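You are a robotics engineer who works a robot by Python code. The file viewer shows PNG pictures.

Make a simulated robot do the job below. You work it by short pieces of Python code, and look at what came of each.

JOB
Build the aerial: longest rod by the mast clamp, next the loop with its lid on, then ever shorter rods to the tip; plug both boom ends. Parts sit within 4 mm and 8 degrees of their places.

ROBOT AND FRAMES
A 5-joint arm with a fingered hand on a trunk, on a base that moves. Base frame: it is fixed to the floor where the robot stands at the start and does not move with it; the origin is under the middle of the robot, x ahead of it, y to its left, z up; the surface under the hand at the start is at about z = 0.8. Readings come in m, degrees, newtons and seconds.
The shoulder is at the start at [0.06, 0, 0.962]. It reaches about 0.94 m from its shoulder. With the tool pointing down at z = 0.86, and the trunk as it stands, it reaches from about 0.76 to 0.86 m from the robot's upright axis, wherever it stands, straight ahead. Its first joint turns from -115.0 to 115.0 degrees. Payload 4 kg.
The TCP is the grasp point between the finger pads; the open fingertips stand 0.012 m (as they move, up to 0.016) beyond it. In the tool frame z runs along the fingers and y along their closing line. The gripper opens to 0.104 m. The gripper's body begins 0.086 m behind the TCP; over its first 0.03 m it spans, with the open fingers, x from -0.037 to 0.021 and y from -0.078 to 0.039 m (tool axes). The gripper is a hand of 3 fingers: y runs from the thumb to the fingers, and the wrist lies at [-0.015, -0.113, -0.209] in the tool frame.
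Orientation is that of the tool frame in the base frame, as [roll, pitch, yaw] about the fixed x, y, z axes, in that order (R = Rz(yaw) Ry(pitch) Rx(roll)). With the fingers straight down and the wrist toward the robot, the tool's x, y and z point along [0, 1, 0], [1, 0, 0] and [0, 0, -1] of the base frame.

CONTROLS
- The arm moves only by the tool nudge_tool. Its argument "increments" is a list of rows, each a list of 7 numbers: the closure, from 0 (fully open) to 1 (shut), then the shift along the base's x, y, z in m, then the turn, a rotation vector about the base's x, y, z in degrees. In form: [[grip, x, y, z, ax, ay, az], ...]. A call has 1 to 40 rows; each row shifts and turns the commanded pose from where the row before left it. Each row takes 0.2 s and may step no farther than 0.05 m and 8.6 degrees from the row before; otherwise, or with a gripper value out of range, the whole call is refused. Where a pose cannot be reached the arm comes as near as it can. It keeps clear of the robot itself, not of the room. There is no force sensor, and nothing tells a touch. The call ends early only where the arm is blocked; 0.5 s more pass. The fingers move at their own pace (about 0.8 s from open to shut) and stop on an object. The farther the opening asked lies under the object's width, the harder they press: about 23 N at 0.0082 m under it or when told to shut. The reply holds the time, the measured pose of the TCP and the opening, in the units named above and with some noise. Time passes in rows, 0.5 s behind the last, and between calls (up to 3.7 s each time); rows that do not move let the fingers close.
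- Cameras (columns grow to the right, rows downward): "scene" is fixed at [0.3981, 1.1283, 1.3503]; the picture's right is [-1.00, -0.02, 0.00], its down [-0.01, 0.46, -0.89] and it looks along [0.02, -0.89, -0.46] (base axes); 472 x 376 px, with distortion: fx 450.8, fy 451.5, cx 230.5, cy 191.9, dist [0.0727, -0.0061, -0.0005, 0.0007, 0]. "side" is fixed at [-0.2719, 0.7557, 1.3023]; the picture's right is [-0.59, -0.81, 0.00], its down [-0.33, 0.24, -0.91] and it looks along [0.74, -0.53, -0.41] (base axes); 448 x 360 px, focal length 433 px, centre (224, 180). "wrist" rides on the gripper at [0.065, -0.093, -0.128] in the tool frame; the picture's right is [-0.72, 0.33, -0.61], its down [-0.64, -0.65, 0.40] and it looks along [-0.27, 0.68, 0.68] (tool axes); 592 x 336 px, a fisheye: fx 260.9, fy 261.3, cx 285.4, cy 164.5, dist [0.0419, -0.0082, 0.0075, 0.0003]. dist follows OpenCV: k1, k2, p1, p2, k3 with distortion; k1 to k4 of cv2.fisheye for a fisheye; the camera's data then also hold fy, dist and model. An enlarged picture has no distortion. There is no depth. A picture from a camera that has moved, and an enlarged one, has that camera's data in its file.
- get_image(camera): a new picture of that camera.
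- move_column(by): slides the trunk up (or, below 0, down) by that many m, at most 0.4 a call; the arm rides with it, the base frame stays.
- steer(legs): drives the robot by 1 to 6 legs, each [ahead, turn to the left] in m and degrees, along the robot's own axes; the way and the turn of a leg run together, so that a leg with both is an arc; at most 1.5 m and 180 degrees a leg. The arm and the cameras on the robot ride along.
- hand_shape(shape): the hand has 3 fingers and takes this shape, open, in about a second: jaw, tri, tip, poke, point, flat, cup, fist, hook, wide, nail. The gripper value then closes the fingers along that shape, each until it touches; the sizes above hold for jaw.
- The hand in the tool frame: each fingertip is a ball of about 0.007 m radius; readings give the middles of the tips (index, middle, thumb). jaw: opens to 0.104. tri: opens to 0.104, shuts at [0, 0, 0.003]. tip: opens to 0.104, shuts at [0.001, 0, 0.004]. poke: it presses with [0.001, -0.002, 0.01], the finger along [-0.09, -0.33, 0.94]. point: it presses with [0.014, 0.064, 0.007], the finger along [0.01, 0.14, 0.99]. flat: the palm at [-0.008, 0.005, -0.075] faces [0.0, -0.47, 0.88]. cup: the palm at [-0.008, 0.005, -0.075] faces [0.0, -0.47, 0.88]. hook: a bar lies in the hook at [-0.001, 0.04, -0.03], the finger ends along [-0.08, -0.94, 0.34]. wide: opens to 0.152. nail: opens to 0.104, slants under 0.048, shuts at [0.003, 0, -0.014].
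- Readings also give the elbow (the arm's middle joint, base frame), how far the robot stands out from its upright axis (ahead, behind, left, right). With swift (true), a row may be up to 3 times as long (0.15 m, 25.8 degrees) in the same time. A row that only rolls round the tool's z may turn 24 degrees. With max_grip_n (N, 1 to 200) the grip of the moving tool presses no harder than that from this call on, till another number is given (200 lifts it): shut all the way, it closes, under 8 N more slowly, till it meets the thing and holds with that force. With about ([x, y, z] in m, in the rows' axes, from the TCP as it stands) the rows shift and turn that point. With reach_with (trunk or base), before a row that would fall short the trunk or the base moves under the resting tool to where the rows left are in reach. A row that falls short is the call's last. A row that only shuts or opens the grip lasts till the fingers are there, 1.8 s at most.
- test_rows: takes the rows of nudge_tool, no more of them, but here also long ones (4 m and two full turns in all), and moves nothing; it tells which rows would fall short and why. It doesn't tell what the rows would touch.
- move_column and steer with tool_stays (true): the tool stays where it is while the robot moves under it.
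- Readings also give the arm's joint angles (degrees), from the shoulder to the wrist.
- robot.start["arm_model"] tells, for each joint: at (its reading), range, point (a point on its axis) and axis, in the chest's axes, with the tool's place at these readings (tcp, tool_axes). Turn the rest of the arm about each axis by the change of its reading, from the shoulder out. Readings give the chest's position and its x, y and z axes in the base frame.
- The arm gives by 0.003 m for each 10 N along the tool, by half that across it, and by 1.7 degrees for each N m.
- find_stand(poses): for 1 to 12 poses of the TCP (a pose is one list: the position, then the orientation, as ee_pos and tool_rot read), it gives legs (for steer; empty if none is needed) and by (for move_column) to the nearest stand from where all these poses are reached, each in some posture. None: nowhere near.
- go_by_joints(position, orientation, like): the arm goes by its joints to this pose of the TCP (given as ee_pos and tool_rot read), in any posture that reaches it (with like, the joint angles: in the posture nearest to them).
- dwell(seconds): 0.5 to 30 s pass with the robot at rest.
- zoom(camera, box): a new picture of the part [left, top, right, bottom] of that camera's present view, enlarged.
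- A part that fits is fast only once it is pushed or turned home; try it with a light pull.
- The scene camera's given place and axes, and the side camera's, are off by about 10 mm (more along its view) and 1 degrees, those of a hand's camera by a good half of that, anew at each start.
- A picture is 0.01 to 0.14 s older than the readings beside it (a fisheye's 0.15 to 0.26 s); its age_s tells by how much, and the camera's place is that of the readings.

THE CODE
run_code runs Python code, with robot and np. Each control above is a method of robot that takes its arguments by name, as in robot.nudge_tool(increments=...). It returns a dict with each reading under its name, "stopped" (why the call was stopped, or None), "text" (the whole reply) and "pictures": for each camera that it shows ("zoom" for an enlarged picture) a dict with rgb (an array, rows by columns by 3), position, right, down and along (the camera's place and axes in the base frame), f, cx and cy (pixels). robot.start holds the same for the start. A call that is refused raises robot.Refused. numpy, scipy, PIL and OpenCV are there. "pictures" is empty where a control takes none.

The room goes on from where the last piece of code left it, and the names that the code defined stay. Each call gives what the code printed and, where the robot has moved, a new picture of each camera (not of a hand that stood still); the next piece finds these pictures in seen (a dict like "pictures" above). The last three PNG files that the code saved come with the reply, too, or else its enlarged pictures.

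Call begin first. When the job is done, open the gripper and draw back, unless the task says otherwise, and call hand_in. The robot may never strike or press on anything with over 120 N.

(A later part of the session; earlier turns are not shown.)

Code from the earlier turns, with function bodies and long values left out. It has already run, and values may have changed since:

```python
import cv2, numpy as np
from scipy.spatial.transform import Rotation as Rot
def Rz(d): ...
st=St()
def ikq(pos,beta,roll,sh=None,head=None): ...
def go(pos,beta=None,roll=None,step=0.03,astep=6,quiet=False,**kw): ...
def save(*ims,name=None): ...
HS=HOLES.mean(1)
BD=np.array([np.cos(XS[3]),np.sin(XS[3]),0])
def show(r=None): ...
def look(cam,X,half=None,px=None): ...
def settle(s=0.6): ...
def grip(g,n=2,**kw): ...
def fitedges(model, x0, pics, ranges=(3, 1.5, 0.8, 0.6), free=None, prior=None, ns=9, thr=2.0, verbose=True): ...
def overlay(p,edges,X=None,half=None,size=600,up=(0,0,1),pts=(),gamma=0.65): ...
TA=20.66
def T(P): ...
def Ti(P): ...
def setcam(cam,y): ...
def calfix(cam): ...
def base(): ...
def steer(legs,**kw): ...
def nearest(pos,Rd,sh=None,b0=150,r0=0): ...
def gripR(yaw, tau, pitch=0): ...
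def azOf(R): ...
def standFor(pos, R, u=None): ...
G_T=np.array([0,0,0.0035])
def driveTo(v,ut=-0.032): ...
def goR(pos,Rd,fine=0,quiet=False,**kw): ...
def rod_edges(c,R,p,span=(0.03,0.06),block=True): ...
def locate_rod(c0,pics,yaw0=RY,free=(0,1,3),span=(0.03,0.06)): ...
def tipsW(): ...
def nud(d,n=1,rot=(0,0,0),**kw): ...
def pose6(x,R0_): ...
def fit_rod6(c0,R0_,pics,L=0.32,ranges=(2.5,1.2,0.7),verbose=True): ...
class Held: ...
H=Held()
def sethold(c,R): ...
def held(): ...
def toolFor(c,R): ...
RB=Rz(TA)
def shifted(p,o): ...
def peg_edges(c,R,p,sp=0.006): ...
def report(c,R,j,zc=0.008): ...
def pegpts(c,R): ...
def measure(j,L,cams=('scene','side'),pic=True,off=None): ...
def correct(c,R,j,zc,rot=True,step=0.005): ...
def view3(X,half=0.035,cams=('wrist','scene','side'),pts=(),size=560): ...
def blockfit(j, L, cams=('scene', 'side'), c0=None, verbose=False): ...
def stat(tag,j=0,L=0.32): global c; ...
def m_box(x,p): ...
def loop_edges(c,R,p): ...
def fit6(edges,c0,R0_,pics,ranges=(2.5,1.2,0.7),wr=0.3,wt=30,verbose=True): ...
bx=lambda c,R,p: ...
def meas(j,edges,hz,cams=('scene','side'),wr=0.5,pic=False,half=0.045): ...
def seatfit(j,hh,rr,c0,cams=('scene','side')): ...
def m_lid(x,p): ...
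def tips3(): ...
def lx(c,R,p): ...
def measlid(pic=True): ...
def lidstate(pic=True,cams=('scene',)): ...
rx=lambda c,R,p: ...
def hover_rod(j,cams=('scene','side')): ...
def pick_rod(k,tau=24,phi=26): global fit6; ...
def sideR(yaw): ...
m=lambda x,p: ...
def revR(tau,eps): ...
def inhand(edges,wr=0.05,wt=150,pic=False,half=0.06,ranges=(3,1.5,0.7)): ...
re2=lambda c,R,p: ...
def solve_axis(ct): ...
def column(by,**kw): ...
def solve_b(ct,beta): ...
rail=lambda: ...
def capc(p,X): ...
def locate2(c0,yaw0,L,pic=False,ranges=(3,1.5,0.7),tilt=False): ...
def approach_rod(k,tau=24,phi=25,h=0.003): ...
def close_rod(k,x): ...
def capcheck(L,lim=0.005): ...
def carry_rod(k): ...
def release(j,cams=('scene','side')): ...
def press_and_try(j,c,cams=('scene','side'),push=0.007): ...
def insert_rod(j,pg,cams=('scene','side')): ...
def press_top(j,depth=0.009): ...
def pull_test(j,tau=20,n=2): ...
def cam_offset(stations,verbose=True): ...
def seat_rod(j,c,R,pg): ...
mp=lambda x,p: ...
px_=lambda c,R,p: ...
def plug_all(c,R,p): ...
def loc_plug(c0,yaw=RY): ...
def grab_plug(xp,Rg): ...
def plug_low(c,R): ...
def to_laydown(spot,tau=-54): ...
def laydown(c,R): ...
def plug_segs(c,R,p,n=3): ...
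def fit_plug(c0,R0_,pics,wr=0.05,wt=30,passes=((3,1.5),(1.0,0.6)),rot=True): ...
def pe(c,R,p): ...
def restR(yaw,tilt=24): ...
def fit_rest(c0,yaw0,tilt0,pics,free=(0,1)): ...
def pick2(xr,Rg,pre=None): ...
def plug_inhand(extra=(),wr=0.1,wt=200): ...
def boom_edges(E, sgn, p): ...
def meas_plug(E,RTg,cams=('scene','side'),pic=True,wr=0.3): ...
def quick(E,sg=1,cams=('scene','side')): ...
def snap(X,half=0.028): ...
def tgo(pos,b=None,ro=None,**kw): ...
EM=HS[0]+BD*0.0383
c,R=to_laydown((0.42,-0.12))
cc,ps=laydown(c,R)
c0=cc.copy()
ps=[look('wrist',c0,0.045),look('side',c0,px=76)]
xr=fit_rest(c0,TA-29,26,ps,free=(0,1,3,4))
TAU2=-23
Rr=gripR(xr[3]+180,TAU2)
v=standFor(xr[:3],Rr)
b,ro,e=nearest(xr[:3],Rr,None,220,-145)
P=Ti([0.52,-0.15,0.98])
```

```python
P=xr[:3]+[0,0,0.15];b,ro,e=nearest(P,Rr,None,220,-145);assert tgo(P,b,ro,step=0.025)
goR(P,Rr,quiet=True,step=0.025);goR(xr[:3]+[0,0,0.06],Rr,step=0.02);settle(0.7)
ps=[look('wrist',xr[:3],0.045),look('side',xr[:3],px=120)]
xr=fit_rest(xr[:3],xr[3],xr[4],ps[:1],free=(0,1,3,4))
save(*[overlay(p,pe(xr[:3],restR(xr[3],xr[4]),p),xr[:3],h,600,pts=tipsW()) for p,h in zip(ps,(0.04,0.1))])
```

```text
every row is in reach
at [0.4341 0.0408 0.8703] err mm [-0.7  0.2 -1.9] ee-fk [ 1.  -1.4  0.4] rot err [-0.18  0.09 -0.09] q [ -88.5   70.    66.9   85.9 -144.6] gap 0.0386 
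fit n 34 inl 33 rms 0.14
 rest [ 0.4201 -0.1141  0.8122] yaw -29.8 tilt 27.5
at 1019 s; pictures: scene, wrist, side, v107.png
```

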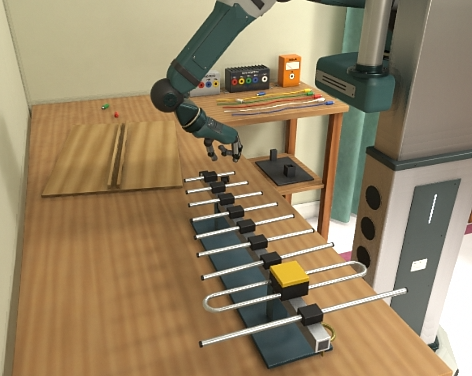

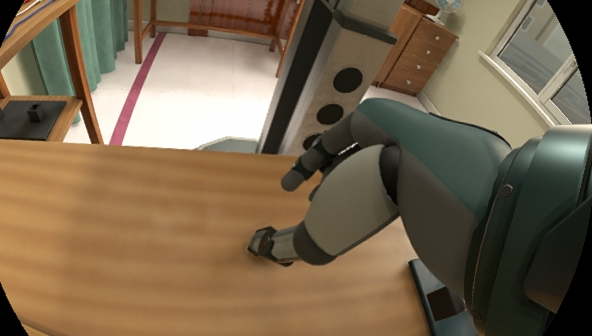

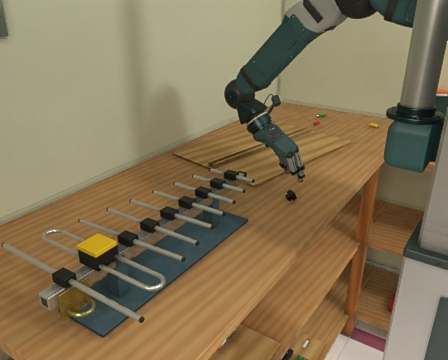

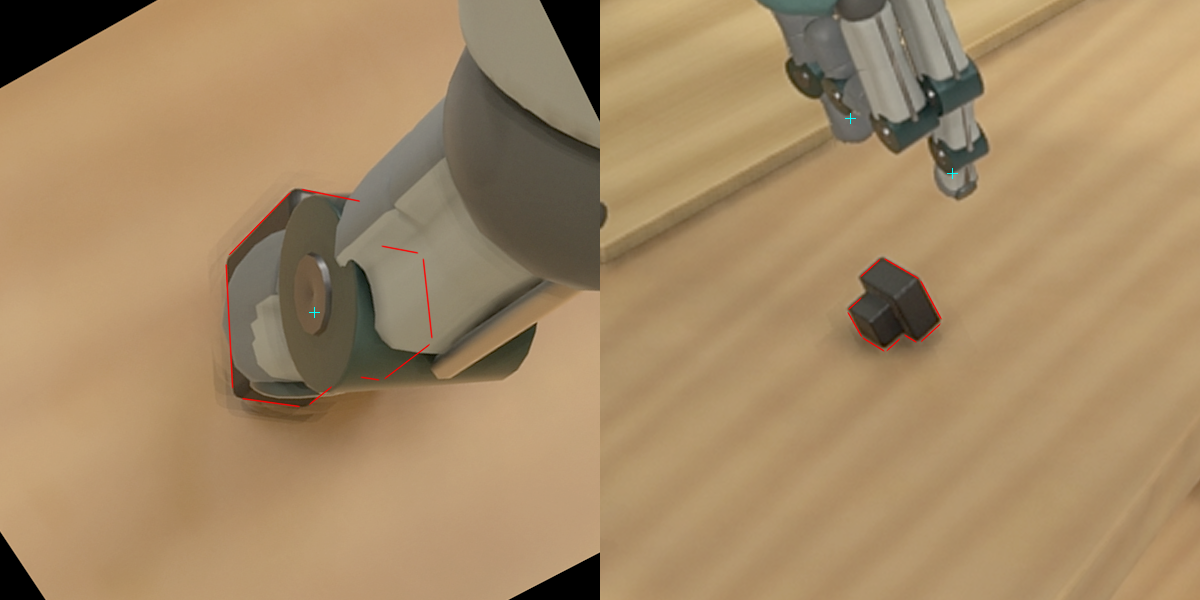

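```python
grip(0.58,1)
def tgt(xr): return xr[:3]+restR(xr[3],xr[4])@[0,0,0.0012]
Pg=tgt(xr)-Rr@G_T
goR(Pg+[0,0,0.018],Rr,step=0.012,quiet=True);settle(0.7)
z=look('wrist',xr[:3],0.04);xr=fit_rest(xr[:3],xr[3],xr[4],[z]);Pg=tgt(xr)-Rr@G_T
goR(Pg+[0,0,0.002],Rr,step=0.005);settle(0.7)
for i in range(3):
    z=look('wrist',xr[:3],0.04);xr=fit_rest(xr[:3],xr[3],xr[4],[z]);e=tgt(xr)+[0,0,0.0005]-(st.pos+st.R@G_T);print(' err',(e@Rz(xr[3])*1000).round(1))
    if np.abs(e).max()<0.001 or i==2: break
    nud(e,2);settle(0.6)
RP=restR(xr[3],xr[4]);sethold(xr[:3],RP)
ps=[z,look('side',xr[:3],px=76),look('scene',xr[:3],px=76)]
save(*[overlay(p,pe(xr[:3],RP,p),xr[:3],0.04,600,pts=tipsW()) for p in ps]);show();print(H.c,H.R)
```

```text
grip 0.58 gap 0.042 tips [[0.0001, 0.0293, 0.004], [-0.0088, -0.0036, -0.0466], [-0.0005, -0.0295, 0.0042]]
fit n 36 inl 36 rms 0.08
 rest [ 0.4206 -0.1144  0.8122] yaw -29.8 tilt 27.5
at [0.4333 0.0406 0.8175] err mm [-0.6 -1.1 -0.4] ee-fk [ 0.7 -1.  -0.5] rot err [-0.15 -0.01 -0.09] q [ -88.5   77.3   61.7   83.7 -144.6] gap 0.0426 
fit n 47 inl 47 rms 0.10
 rest [ 0.4207 -0.1138  0.8122] yaw -29.8 tilt 27.5
 err [-0.5  0.4 -1.7]
fit n 49 inl 48 rms 0.09
 rest [ 0.4202 -0.1143  0.8122] yaw -29.8 tilt 27.5
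 err [0.2 0.1 0.2]
t 1024.4 fk [0.4333 0.0416 0.8162] ee [0.4332, 0.0405, 0.8155] rot [-179.9, -23.1, -98.8] gap 0.0426 q [ -88.6   77.5   61.5   83.7 -144.9] b 222.7 chest [-0.0292 -0.0158  1.2091] hd -70.06 stop None
[-0.0014 -0.0002  0.0038] [[ 0.0067 -0.0783  0.9969]
 [-1.     -0.0022  0.0066]
 [ 0.0017 -0.9969 -0.0783]]
at 1024 s; pictures: scene, wrist, side, v108.png
```

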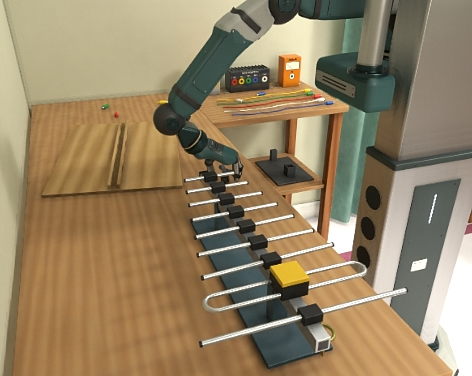

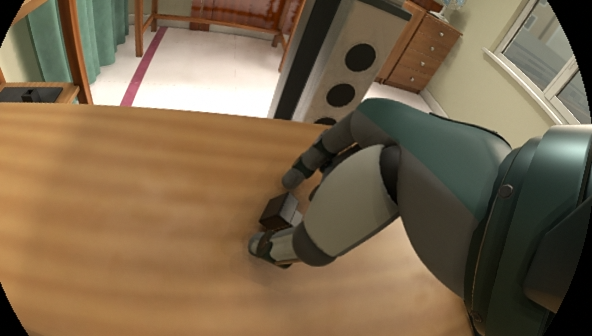

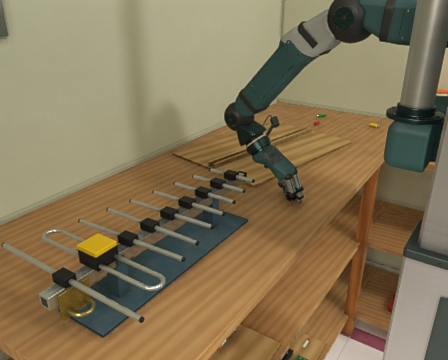

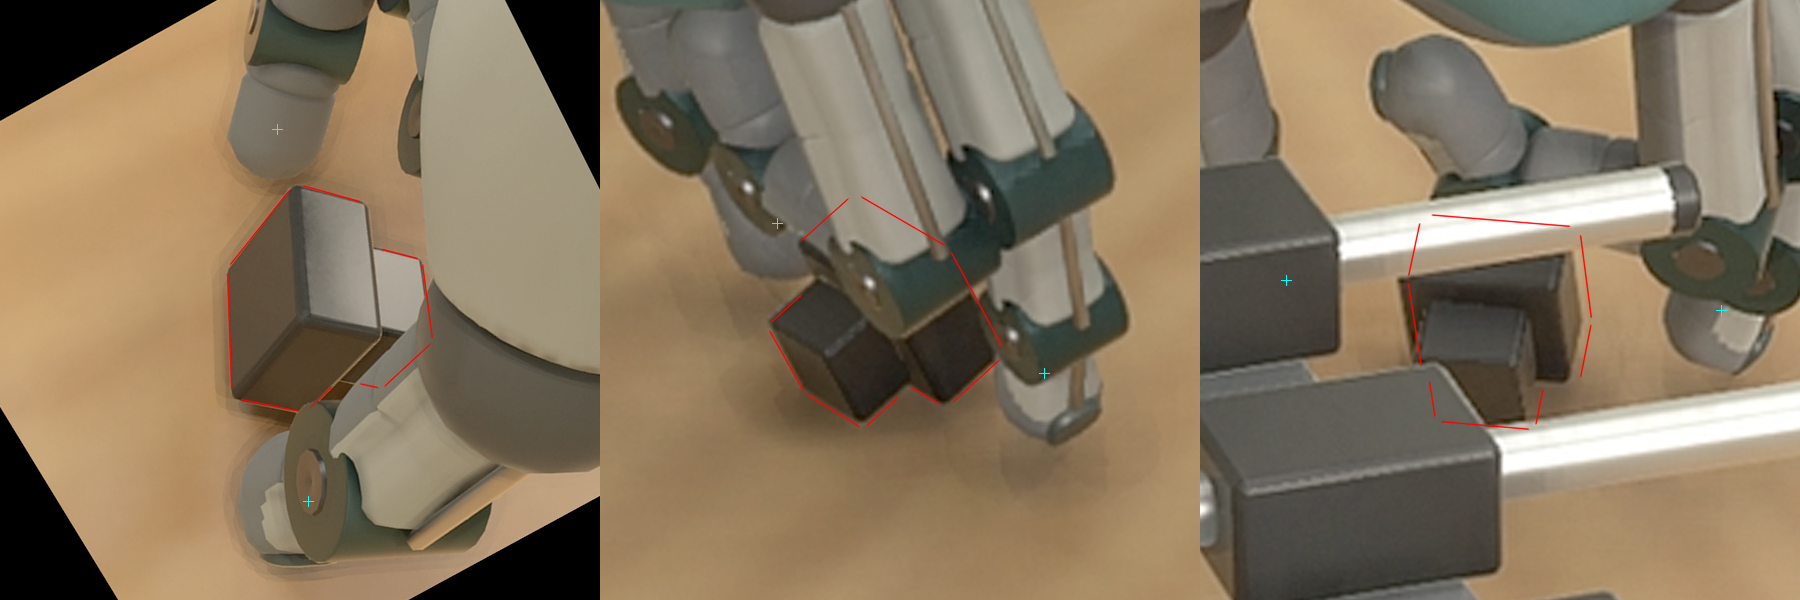

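```python
grip(1.0,1,max_grip_n=4);settle(1.0);grip(1.0,2,max_grip_n=10)
nud([0,0,0.008],3);settle(2.0)
c2,R2,ims=plug_inhand(('side',));save(*ims);show();print(st.R.T@(c2-st.pos))
```

```text
grip 1.0 gap 0.0166 tips [[0.0002, 0.0162, 0.004], [-0.0092, -0.0032, -0.0517], [-0.0002, -0.0168, 0.0025]]
grip 1.0 gap 0.0145 tips [[0.0002, 0.0162, 0.004], [-0.0089, -0.0022, -0.0574], [0.0, -0.0157, 0.0033]]
fit n 73 inl 66 rms 0.13
in-hand change [-1.5  0.4  0.5] [ 2.6 -0.7 -0.1] gap 0.0145
t 1030.8 fk [0.4331 0.0423 0.8243] ee [0.4341, 0.0405, 0.8241] rot [-179.9, -23.1, -98.8] gap 0.0145 q [ -88.7   76.3   62.5   83.9 -144.8] b 222.7 chest [-0.0292 -0.0158  1.2091] hd -70.06 stop None
[-0.0009  0.0013  0.0034]
at 1031 s; pictures: scene, wrist, side, v109.png
```

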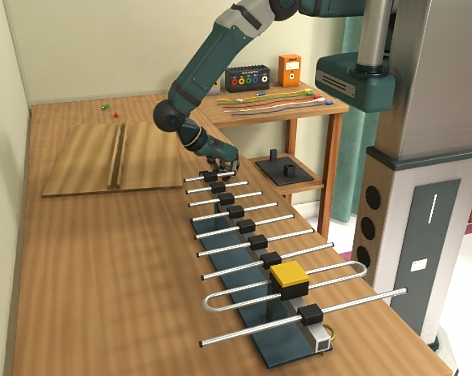

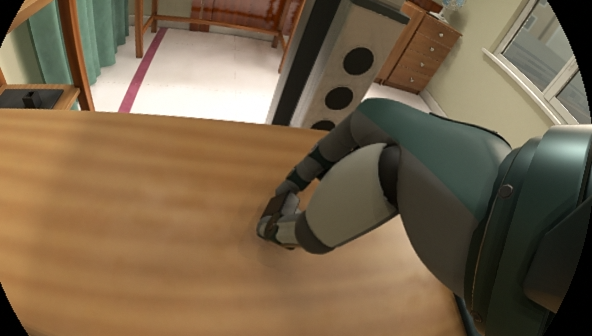

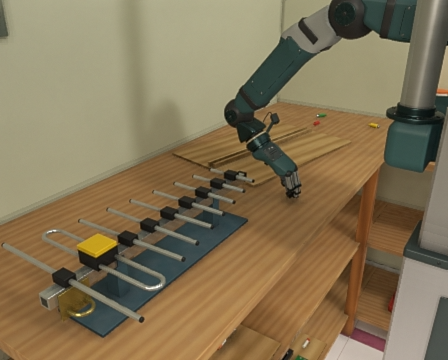

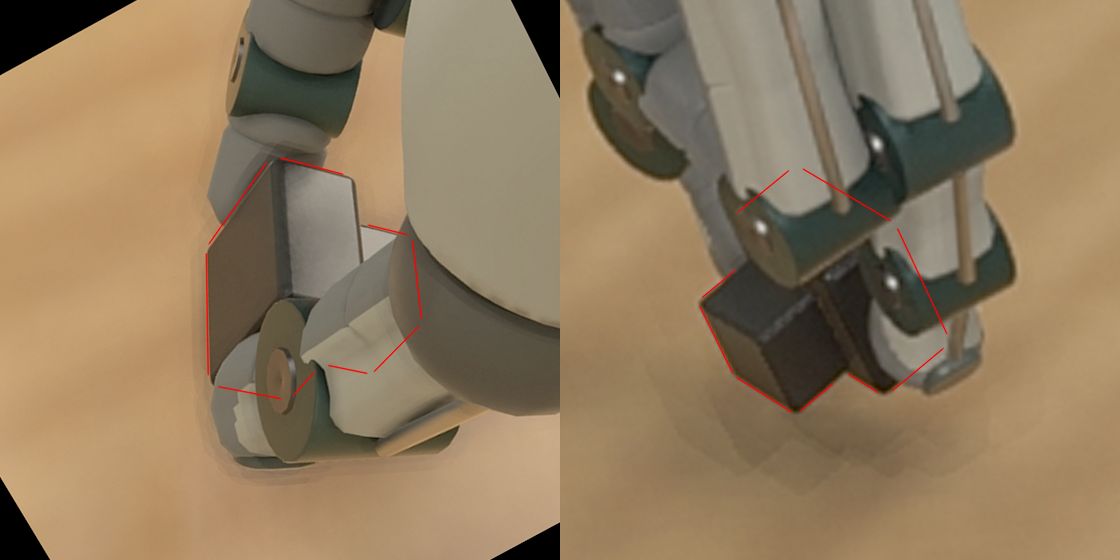

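```python
sethold(c2,R2)
go(st.pos+Ti([0,-0.01,0.06]),step=0.012,quiet=True)
P=Ti([0.50,-0.15,0.97])
assert tgo(P,195,st.roll,step=0.02);go(P,195,st.roll,step=0.02,astep=4,quiet=True)
assert tgo(P,185,0,step=0.02);go(P,185,0,step=0.02,astep=5,quiet=True)
P=Ti([0.53,-0.12,0.98])
assert tgo(P,160,0,step=0.02);go(P,160,0,step=0.02,astep=4);settle(0.7)
c2,R2,ims=plug_inhand(('side','scene'));save(*ims);print(st.R.T@(c2-st.pos),st.R.T@R2)
```

```text
every row is in reach
every row is in reach
every row is in reach
t 1042.7 fk [0.5389 0.0753 0.9816] ee [0.5396, 0.0741, 0.9815] rot [-162.8, 0.0, 103.5] gap 0.0144 q [-83.6  40.1  96.   24.    0. ] b 160.1 chest [-0.0292 -0.0158  1.2091] hd -70.06 stop None
  err mm [0.6167 0.6018 1.5742] deg [-0.0305  0.1136  0.0505]
fit n 105 inl 85 rms 0.16
in-hand change [ 0.6 -0.2 -0.5] [-2.3  1.8  0.2] gap 0.0144
[-0.0014  0.0006  0.0036] [[-0.0138 -0.0724  0.9973]
 [-0.9999 -0.0002 -0.0138]
 [ 0.0012 -0.9974 -0.0724]]
at 1043 s; pictures: scene, wrist, side, v110.png
```

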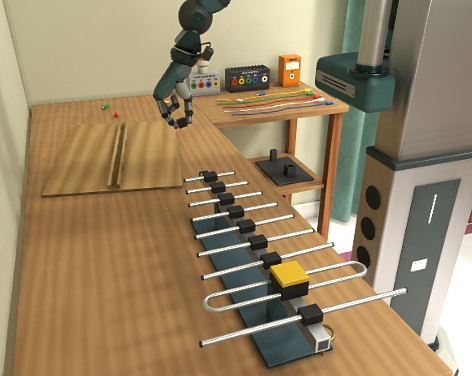

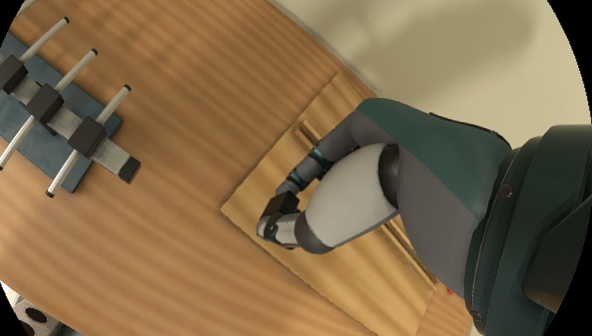

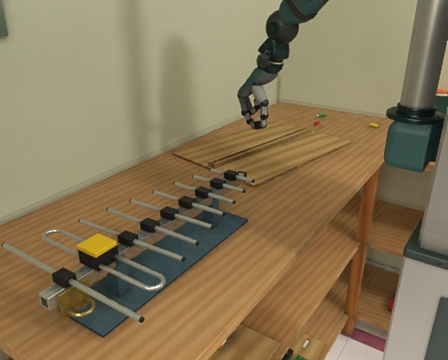

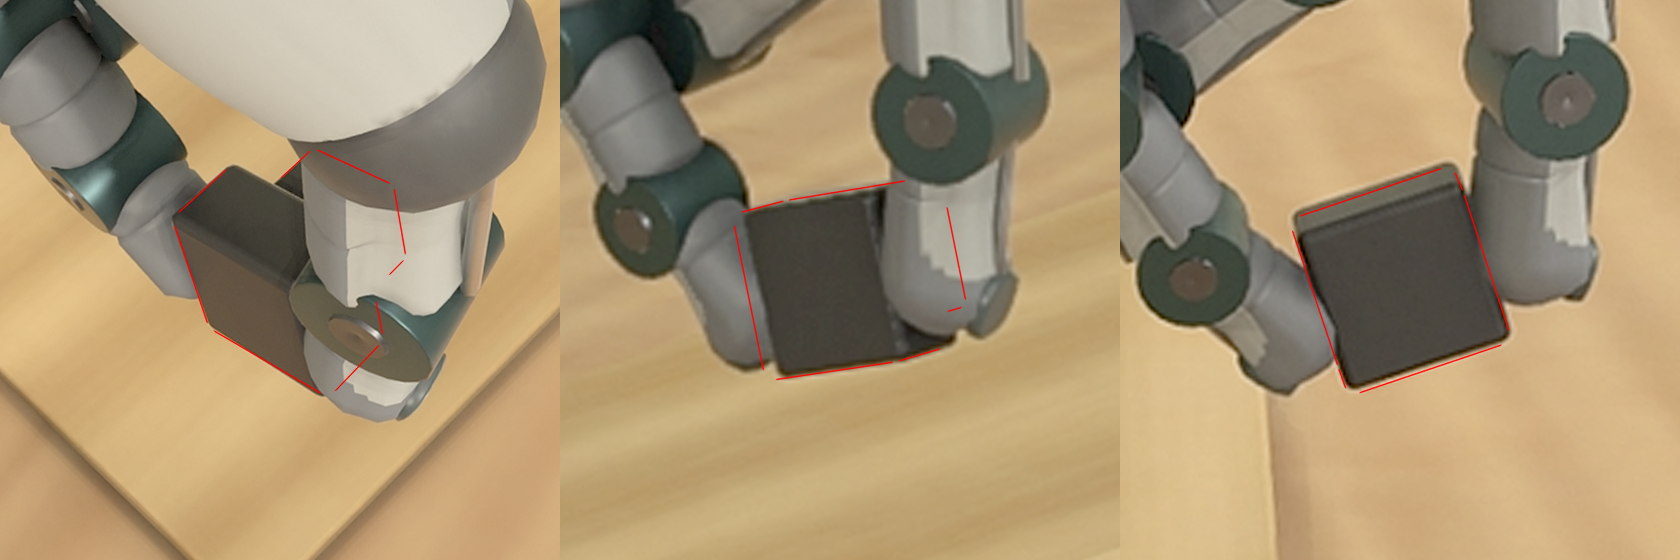

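```python
sethold(c2,R2)
RM=restR(TA+180,0)
Pt,Rt=toolFor(EM+BD*0.006,RM);v=standFor(Pt,Rt);print(T(Pt),v,np.degrees(Rot.from_matrix(Rt@gripR(TA,0).T).as_rotvec())@Rz(TA))
P=Ti([0.55,-0.08,1.0]);assert tgo(P,160,0,step=0.02);go(P,160,0,step=0.02)
driveTo(0.35);settle(0.5)
driveTo(v);settle(0.7);show()
b,ro,e=nearest(Pt,Rt);print(b,ro,e,ikq(Pt,b,ro))
```

```text
[0.5083 0.5429 0.884 ] 0.6516441815811833 [-4.1536  0.0405 -0.7912]
every row is in reach
t 1044.3 fk [0.5427 0.1191 1.0004] ee [0.5432, 0.1175, 1.0001] rot [-163.2, 0.0, 107.6] gap 0.0144 q [-87.7  40.3  91.8  27.9   0. ] b 160.0 chest [-0.0292 -0.0158  1.2091] hd -70.06 stop None
  err mm [-0.1258 -0.0741  0.4323] deg [-0.0144  0.0087  0.0019]
steer [[np.float64(-0.35444061343416894), 0]] -> u,v,hd [ -0.0285   0.3458 -90.9657] [-0.1456, 0.314, -70.2] stop None
steer [[np.float64(-0.30482743165639614), 0]] -> u,v,hd [ -0.0228   0.6518 -91.0147] [-0.2522, 0.6014, -70.3] stop None
t 1050.2 fk [0.3228 0.7329 0.999 ] ee [0.3216, 0.7325, 1.0004] rot [-163.1, 0.0, 107.4] gap 0.0143 q [-87.6  40.3  91.7  27.8   0. ] b 159.8 chest [-0.2512  0.6016  1.207 ] hd -70.35 stop None
142.81008813377468 -6.955447346720476 [-0.0419 -0.0107 -0.0302] [-84.6365  45.876  114.9745 -18.0404  -6.9554]
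at 1050 s; pictures: scene, wrist, side
```

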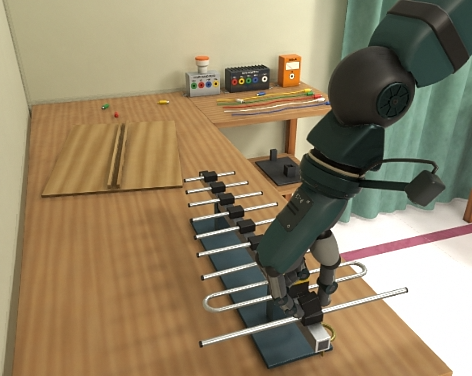

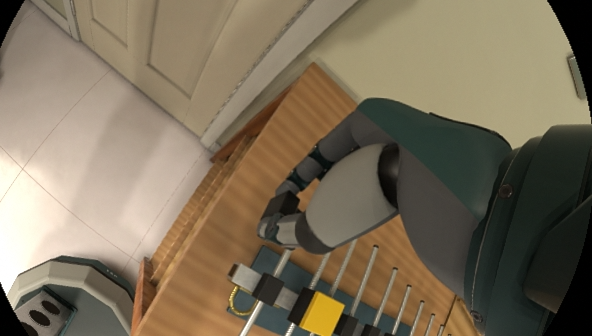

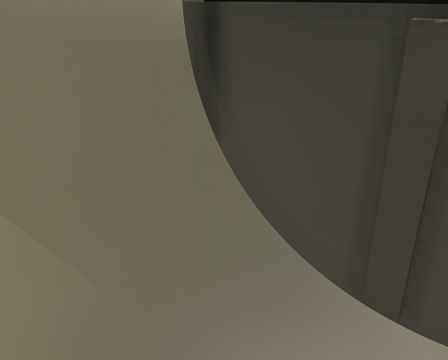

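```python
Pt,Rt=toolFor(EM+BD*0.036,RM)
b,ro,e=nearest(Pt,Rt);print(b,ro,e)
P=Pt+[0,0,0.07];assert tgo(P,b,ro,step=0.02);go(P,b,ro,step=0.02,astep=4,quiet=True);settle(0.7)
w1=look('wrist',EM,0.07);s1=look('scene',EM,px=120)
im1=overlay(w1,boom_edges(EM,-1,w1),EM,0.06,600)
P=Pt+[0,0,0.0];assert tgo(P,b,ro,step=0.012);go(P,b,ro,step=0.012);settle(0.7)
c,R=held();w2=look('wrist',EM+BD*0.015,0.06);s2=look('scene',EM+BD*0.015,px=100)
save(im1,*[overlay(p,pe(c,R,p)+boom_edges(EM,-1,p),EM+BD*0.015,0.045,600) for p in (w2,s2)])
```

```text
142.84780616262742 -4.460550971781688 [1.3981 0.4362 1.0223]
every row is in reach
every row is in reach
t 1053.9 fk [0.2742 0.7167 0.8853] ee [0.2736, 0.7152, 0.8872] rot [180.0, 2.8, 111.0] gap 0.0143 q [-87.8  45.6 115.2 -17.9  -4.5] b 142.9 chest [-0.2511  0.6015  1.207 ] hd -70.35 stop None
  err mm [0.6404 1.2597 1.3305] deg [-0.0513  0.0699  0.1541]
at 1055 s; pictures: scene, wrist, side, v111.png
```

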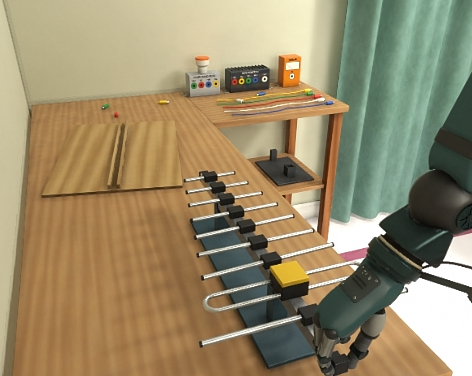

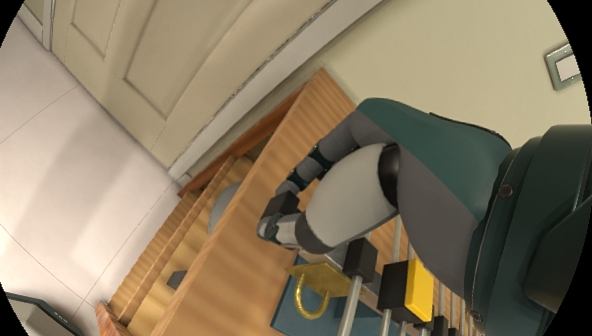

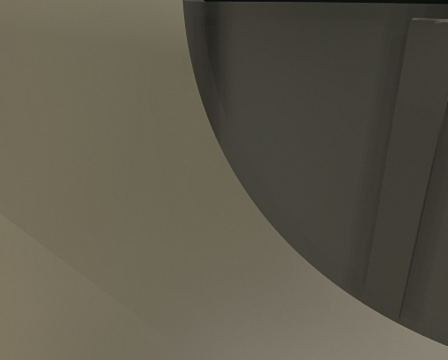

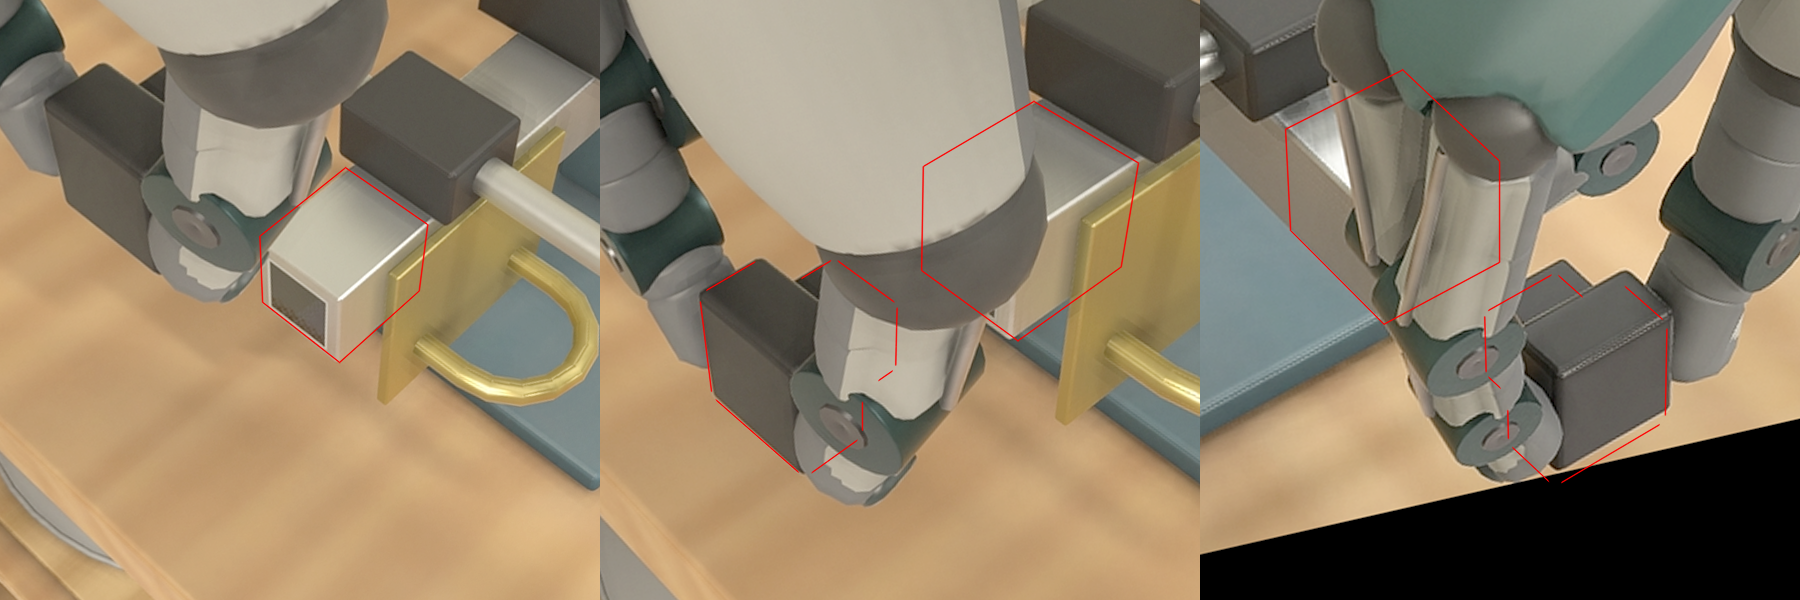

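```python
Pt,Rt=toolFor(EM+BD*0.023,RM);goR(Pt,Rt,step=0.006);settle(0.7)
c,R=held();w2=look('wrist',EM,0.075);s2=look('scene',EM+BD*0.005,px=100)
save(*[overlay(p,pe(c,R,p)+boom_edges(EM,-1,p)+rx(HS[0]+[0,0,0.00805],RB,p),EM-BD*0.01,0.06,900) for p in (w2,s2)])
```

```text
at [0.279  0.7019 0.8842] err mm [ 0.9 -1.3  0.2] ee-fk [ 0.4 -1.4  3.1] rot err [0.91 0.04 0.3 ] q [-86.2  45.8 115.3 -18.5  -5.4] gap 0.0144
at 1056 s; pictures: scene, wrist, side, v112.png
```

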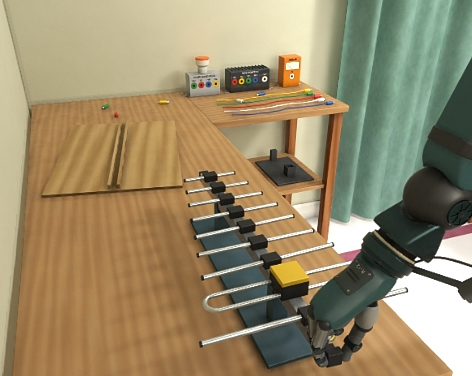

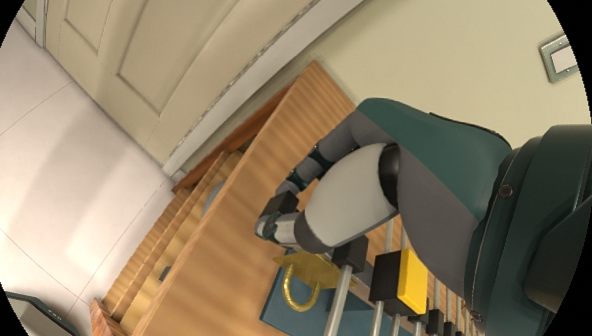

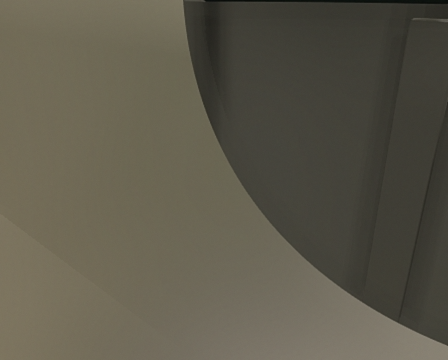

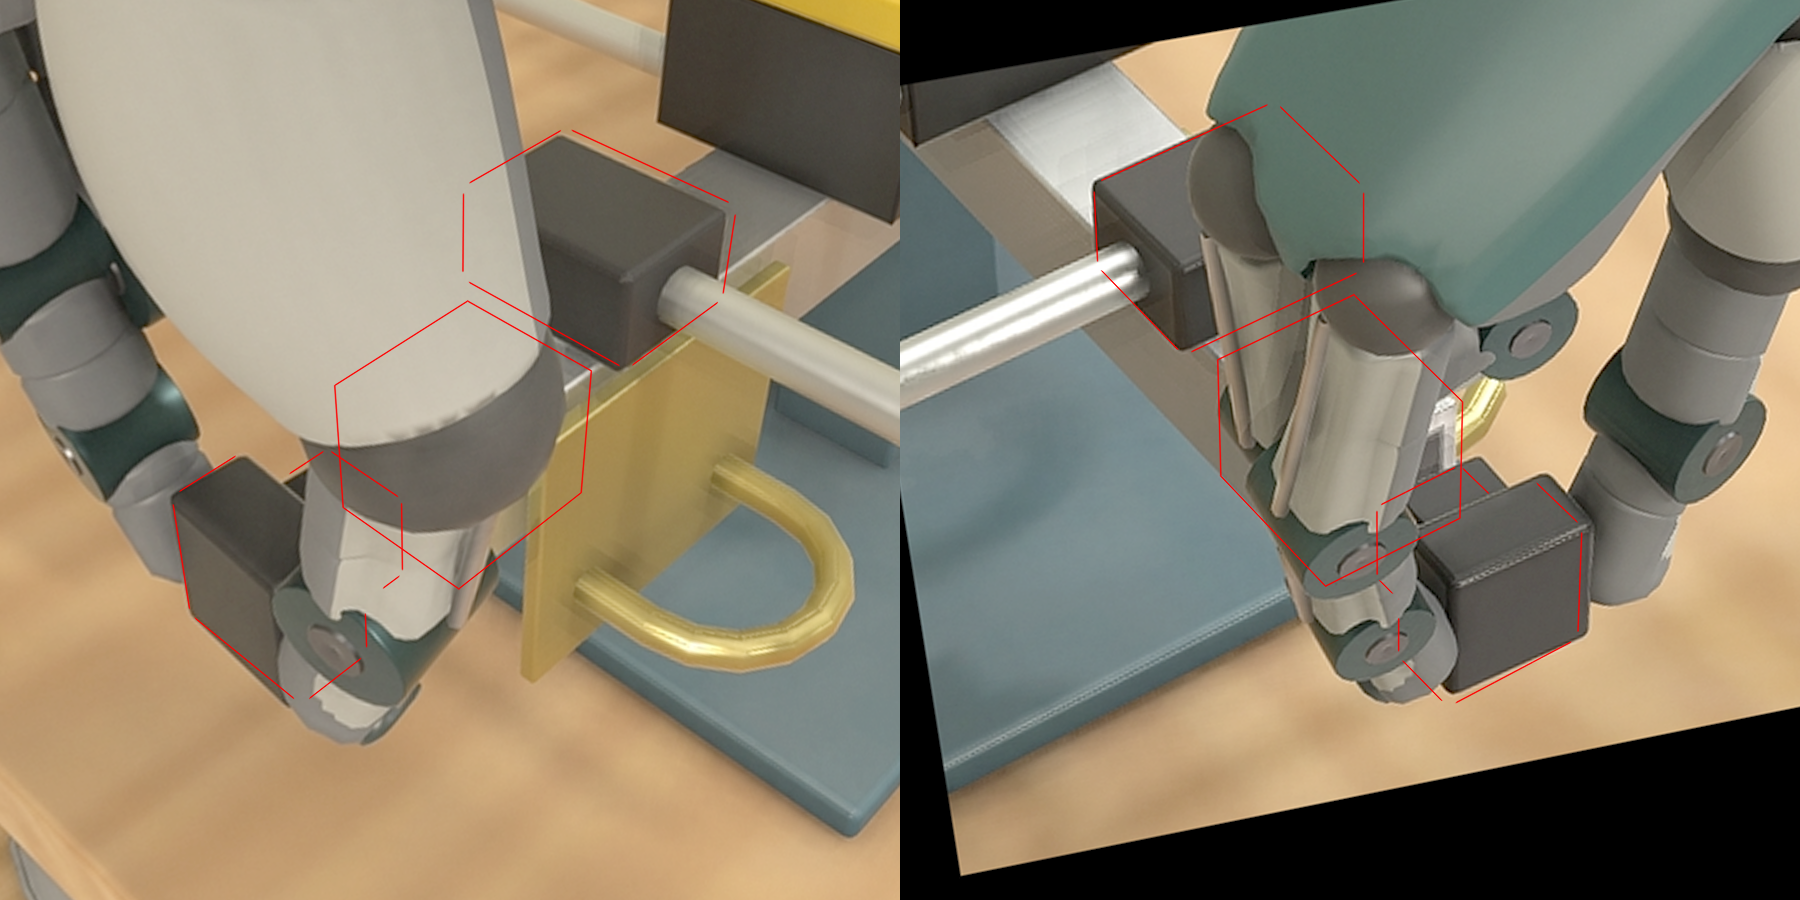

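```python
def visible(E,p,polys):
    out=[]
    for A,B,C,k in E:
        for t in range(4):
            a=A+(B-A)*t/4;b=A+(B-A)*(t+1)/4
            out.append((a,b,C,k))
    return out
def meas_m(pic=True,rot=False):
    c,R=held()
    wb=look('wrist',HS[0]+[0,0,0.008],px=110);wp=look('wrist',c,0.035);s=look('scene',c-R[:,2]*0.008,px=76)
    wb['k']='b';wp['k']='p';s['k']='s'
    segs={k:plug_segs(c,R,p) for k,p in(('p',wp),('s',s))}
    def m(x,p):
        if p['k']=='b': return visible(rx(HS[0]+[0,0,0.00805]-x[:3],RB,p),p,None)
        RR=Rot.from_rotvec(np.radians(x[6:9])).as_matrix()@R;cc=c+x[3:6]+(x[:3] if p['k']=='s' else 0)
        return [(cc+RR@a,cc+RR@b,cc+RR@i,'dark') for a,b,i in segs[p['k']]]
    x0=np.r_[meas_m.o,0,0,0,0,0,0.]
    x=fitedges(m,x0,[wb,wp,s],ranges=(2,1.2,0.7,0.6),ns=3,prior=lambda x:np.r_[(x[:3]-x0[:3])*150,x[3:6]*600,x[6:]*(0.3 if rot else 5)])
    RR=Rot.from_rotvec(np.radians(x[6:9])).as_matrix()@R;cc=c+x[3:6]+x[:3];tip=cc-RR[:,2]*0.016;meas_m.o=x[:3]
    print(' o',(T(x[:3])*1000).round(1),'inhand',(T(x[3:6])*1000).round(1),x[6:].round(1),'| tip-mouth uvz',(T(tip-EM)*1000).round(2),'rot uvz',np.degrees(T(Rot.from_matrix(RR@RM.T).as_rotvec())).round(1),'pos',T(st.pos),'ee-fk',(T(st.ee-st.pos)*1000).round(1))
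    if pic: save(overlay(wb,m(x,wb),HS[0]+[0,0,0.008],0.035,600),overlay(wp,m(x,wp),c,0.03,600),overlay(s,m(x,s)+boom_edges(EM,-1,s),c-R[:,2]*0.008,0.035,600))
    return cc,RR,tip
meas_m.o=np.array([0,0,0.0018])
cc,RR,tip=meas_m(pic=False);cc,RR,tip=meas_m(rot=True)
```

```text
fit n 100 inl 96 rms 0.17
 o [-1.3  0.2  1.6] inhand [ 0.1  0.1 -0.4] [ 0.  0. -0.] | tip-mouth uvz [-1.07  5.85  0.98] rot uvz [ 0.9 -0.2  0.3] pos [0.5083 0.5584 0.884 ] ee-fk [ 0.3 -1.7  3.4]
fit n 113 inl 107 rms 0.12
 o [-1.1 -0.   1.4] inhand [-0.   0.7 -0. ] [-0.5 -0.  -4.6] | tip-mouth uvz [-2.31  6.25  1.29] rot uvz [ 0.4 -0.1 -4.3] pos [0.5083 0.5584 0.884 ] ee-fk [ 0.3 -1.7  3.4]
at 1056 s; pictures: v113.png
```

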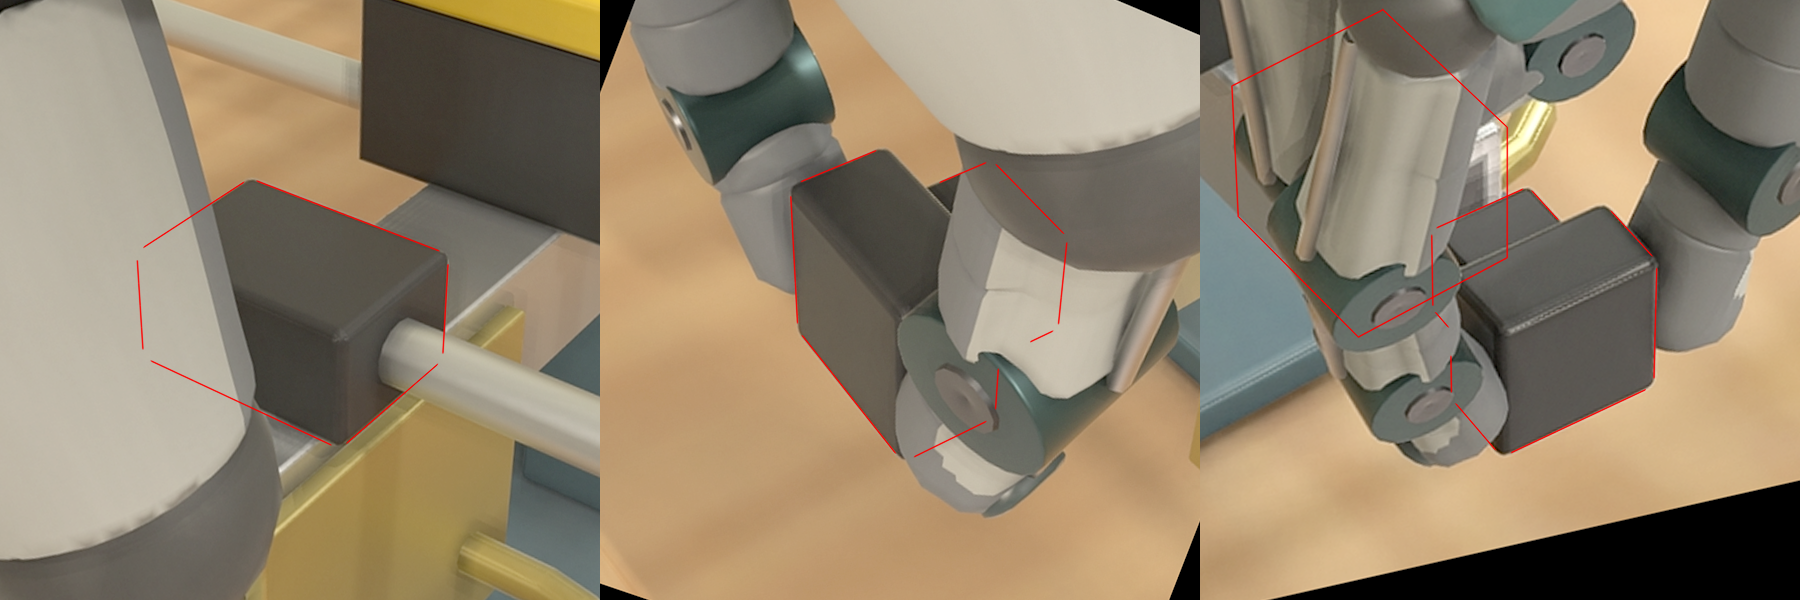

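```python
c,R=held()
def toolcrop(p):
    cH=p['tp']+p['tR']@H.c;RH=p['tR']@H.R
    return overlay(p,pe(cH,RH,p),cH,0.022,600)
a=look('wrist',c,0.035);settle(3);b_=look('wrist',held()[0],0.035)
save(toolcrop(w1),toolcrop(a),toolcrop(b_));print(st.tips,st.r['finger_gap'])
cc,RR,tip=meas_m(rot=True,pic=False)
```

```text
[[ 0.0001  0.0146  0.0043]
 [-0.009  -0.0017 -0.0585]
 [ 0.0005 -0.0162  0.0028]] 0.0154
fit n 112 inl 104 rms 0.10
 o [-1.1 -0.1  1.3] inhand [0.2 0.4 0.4] [-1.2  1.3 -3. ] | tip-mouth uvz [-1.65  5.82  1.67] rot uvz [ 0.3  1.5 -2.8] pos [0.5083 0.5584 0.884 ] ee-fk [ 0.3 -1.7  3.4]
at 1059 s; pictures: scene, wrist, side, v114.png
```

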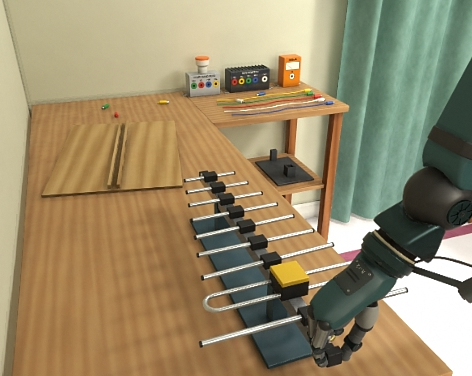

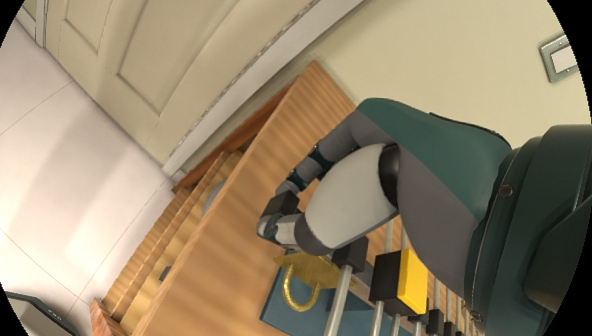

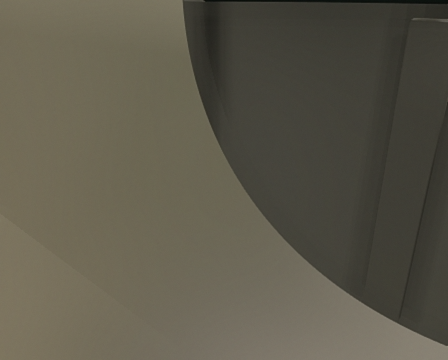

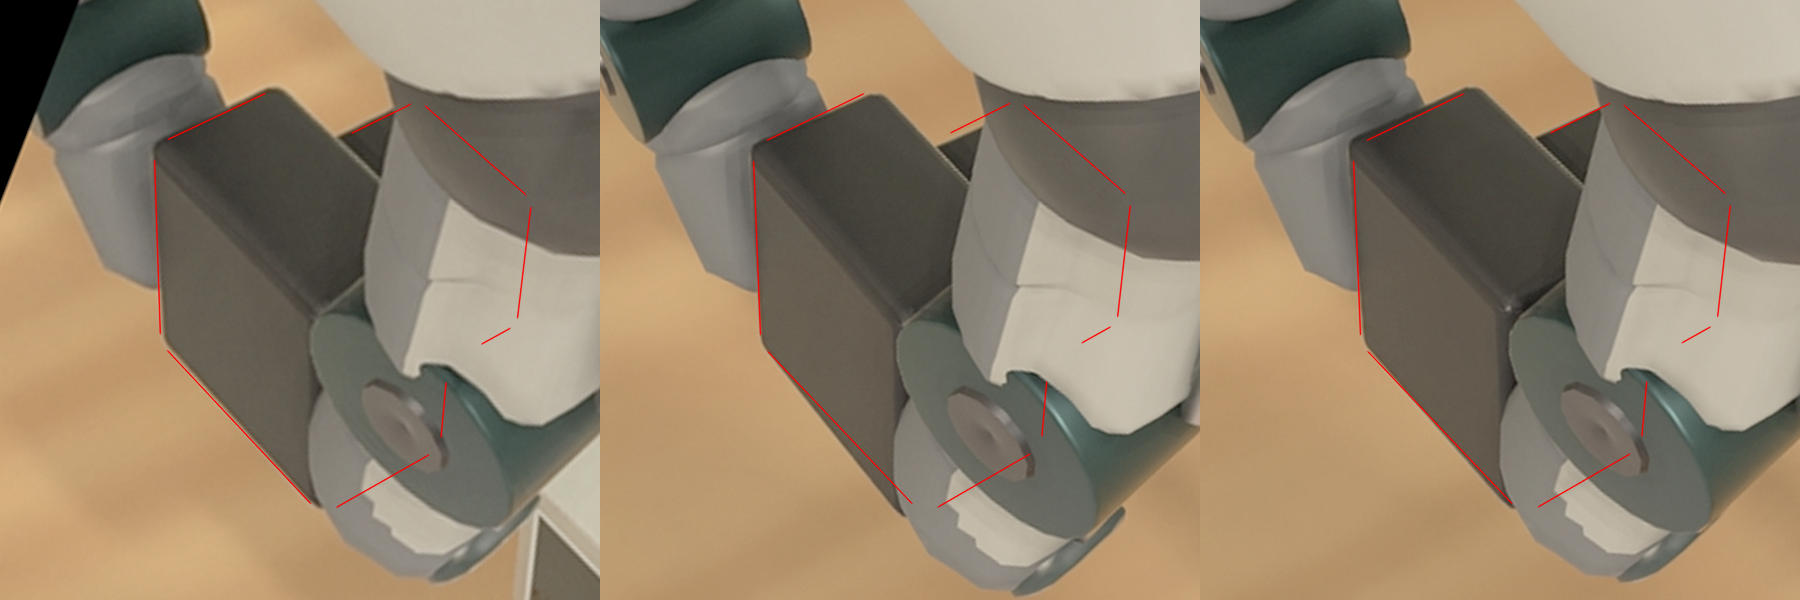

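```python
nud(Ti([0.0015,-0.003,-0.0014]),3);settle(0.7)
cc,RR,tip=meas_m(rot=True);print(st.tips,st.r['finger_gap'])
```

```text
fit n 109 inl 107 rms 0.12
 o [-1.3 -0.4  1.2] inhand [-0.3 -0.   0.2] [-1.  -0.1 -1.1] | tip-mouth uvz [-0.5   2.97 -0.47] rot uvz [-0.2  0.  -0.9] pos [0.5096 0.5563 0.8821] ee-fk [ 0.4 -1.6  0.6]
[[ 0.0001  0.0146  0.0043]
 [-0.009  -0.0017 -0.0585]
 [-0.0004 -0.0173  0.0029]] 0.0143
at 1061 s; pictures: scene, wrist, side, v115.png
```

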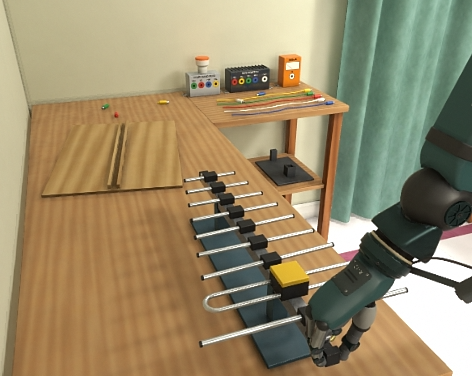

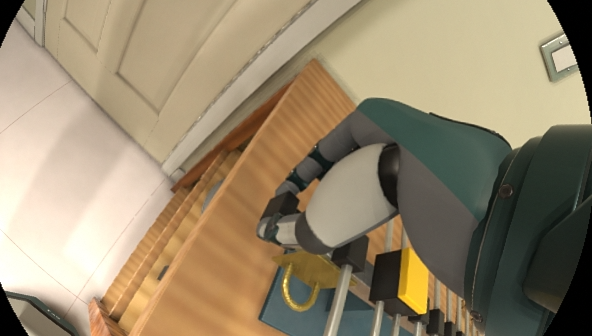

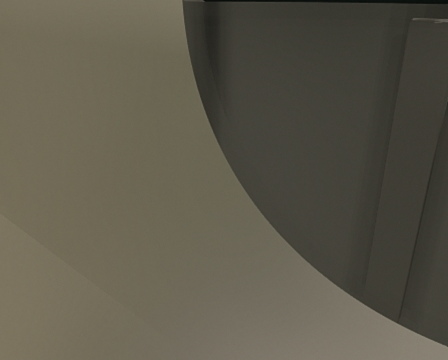

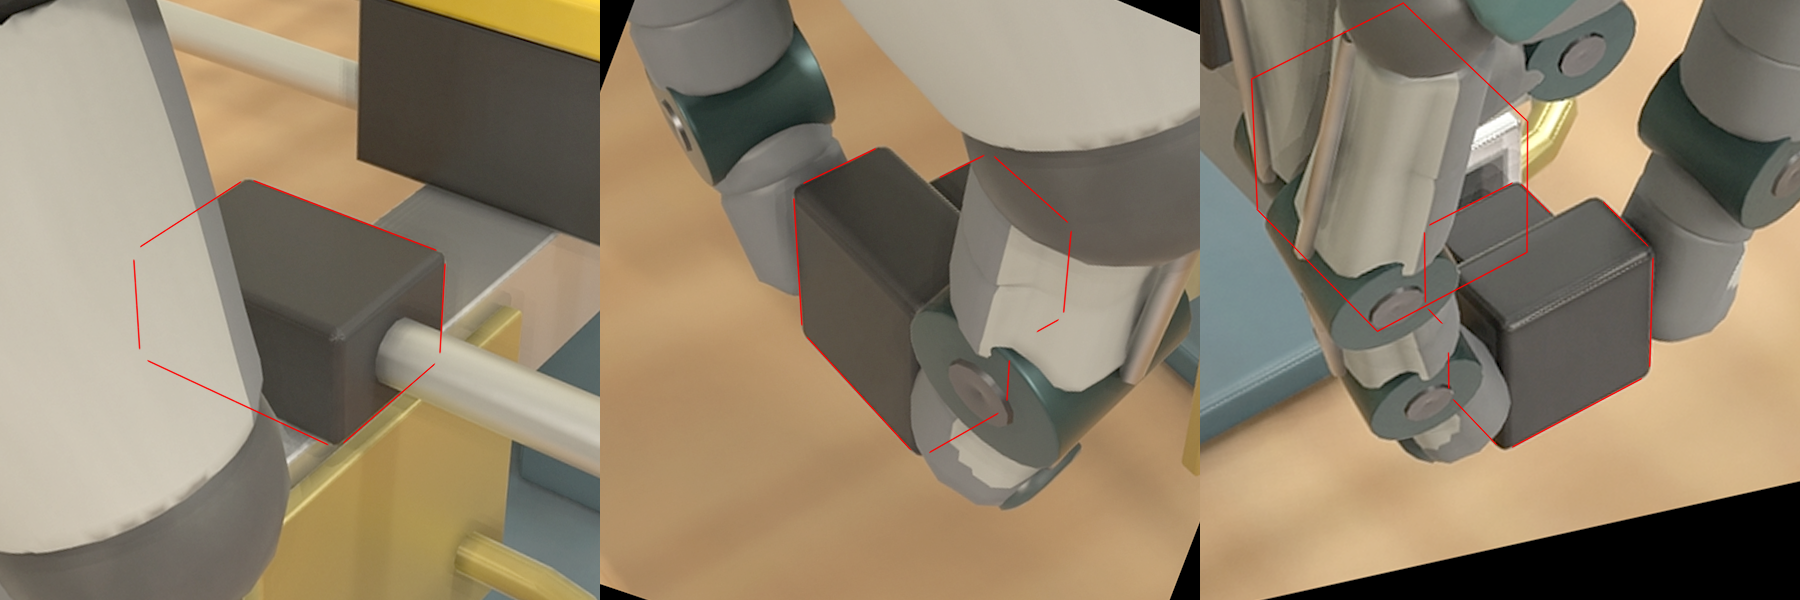

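```python
nud(Ti([0.0007,-0.001,0.0004]),2);nud(Ti([0,-0.005,0]),6);settle(0.7)
cc,RR,tip=meas_m(rot=True);print(st.tips,st.r['finger_gap'])
```

```text
fit n 107 inl 102 rms 0.13
 o [-1.9 -0.3  0.8] inhand [-0.4  0.3  0.2] [-0.5 -0.5 -2.2] | tip-mouth uvz [-0.51 -1.61 -0.19] rot uvz [-0.2 -0.5 -2.2] pos [0.5107 0.5512 0.8828] ee-fk [-1.1  0.1  0.4]
[[ 0.0001  0.0146  0.0043]
 [-0.009  -0.0017 -0.0585]
 [-0.0004 -0.0173  0.0029]] 0.0146
at 1064 s; pictures: scene, wrist, side, v116.png
```

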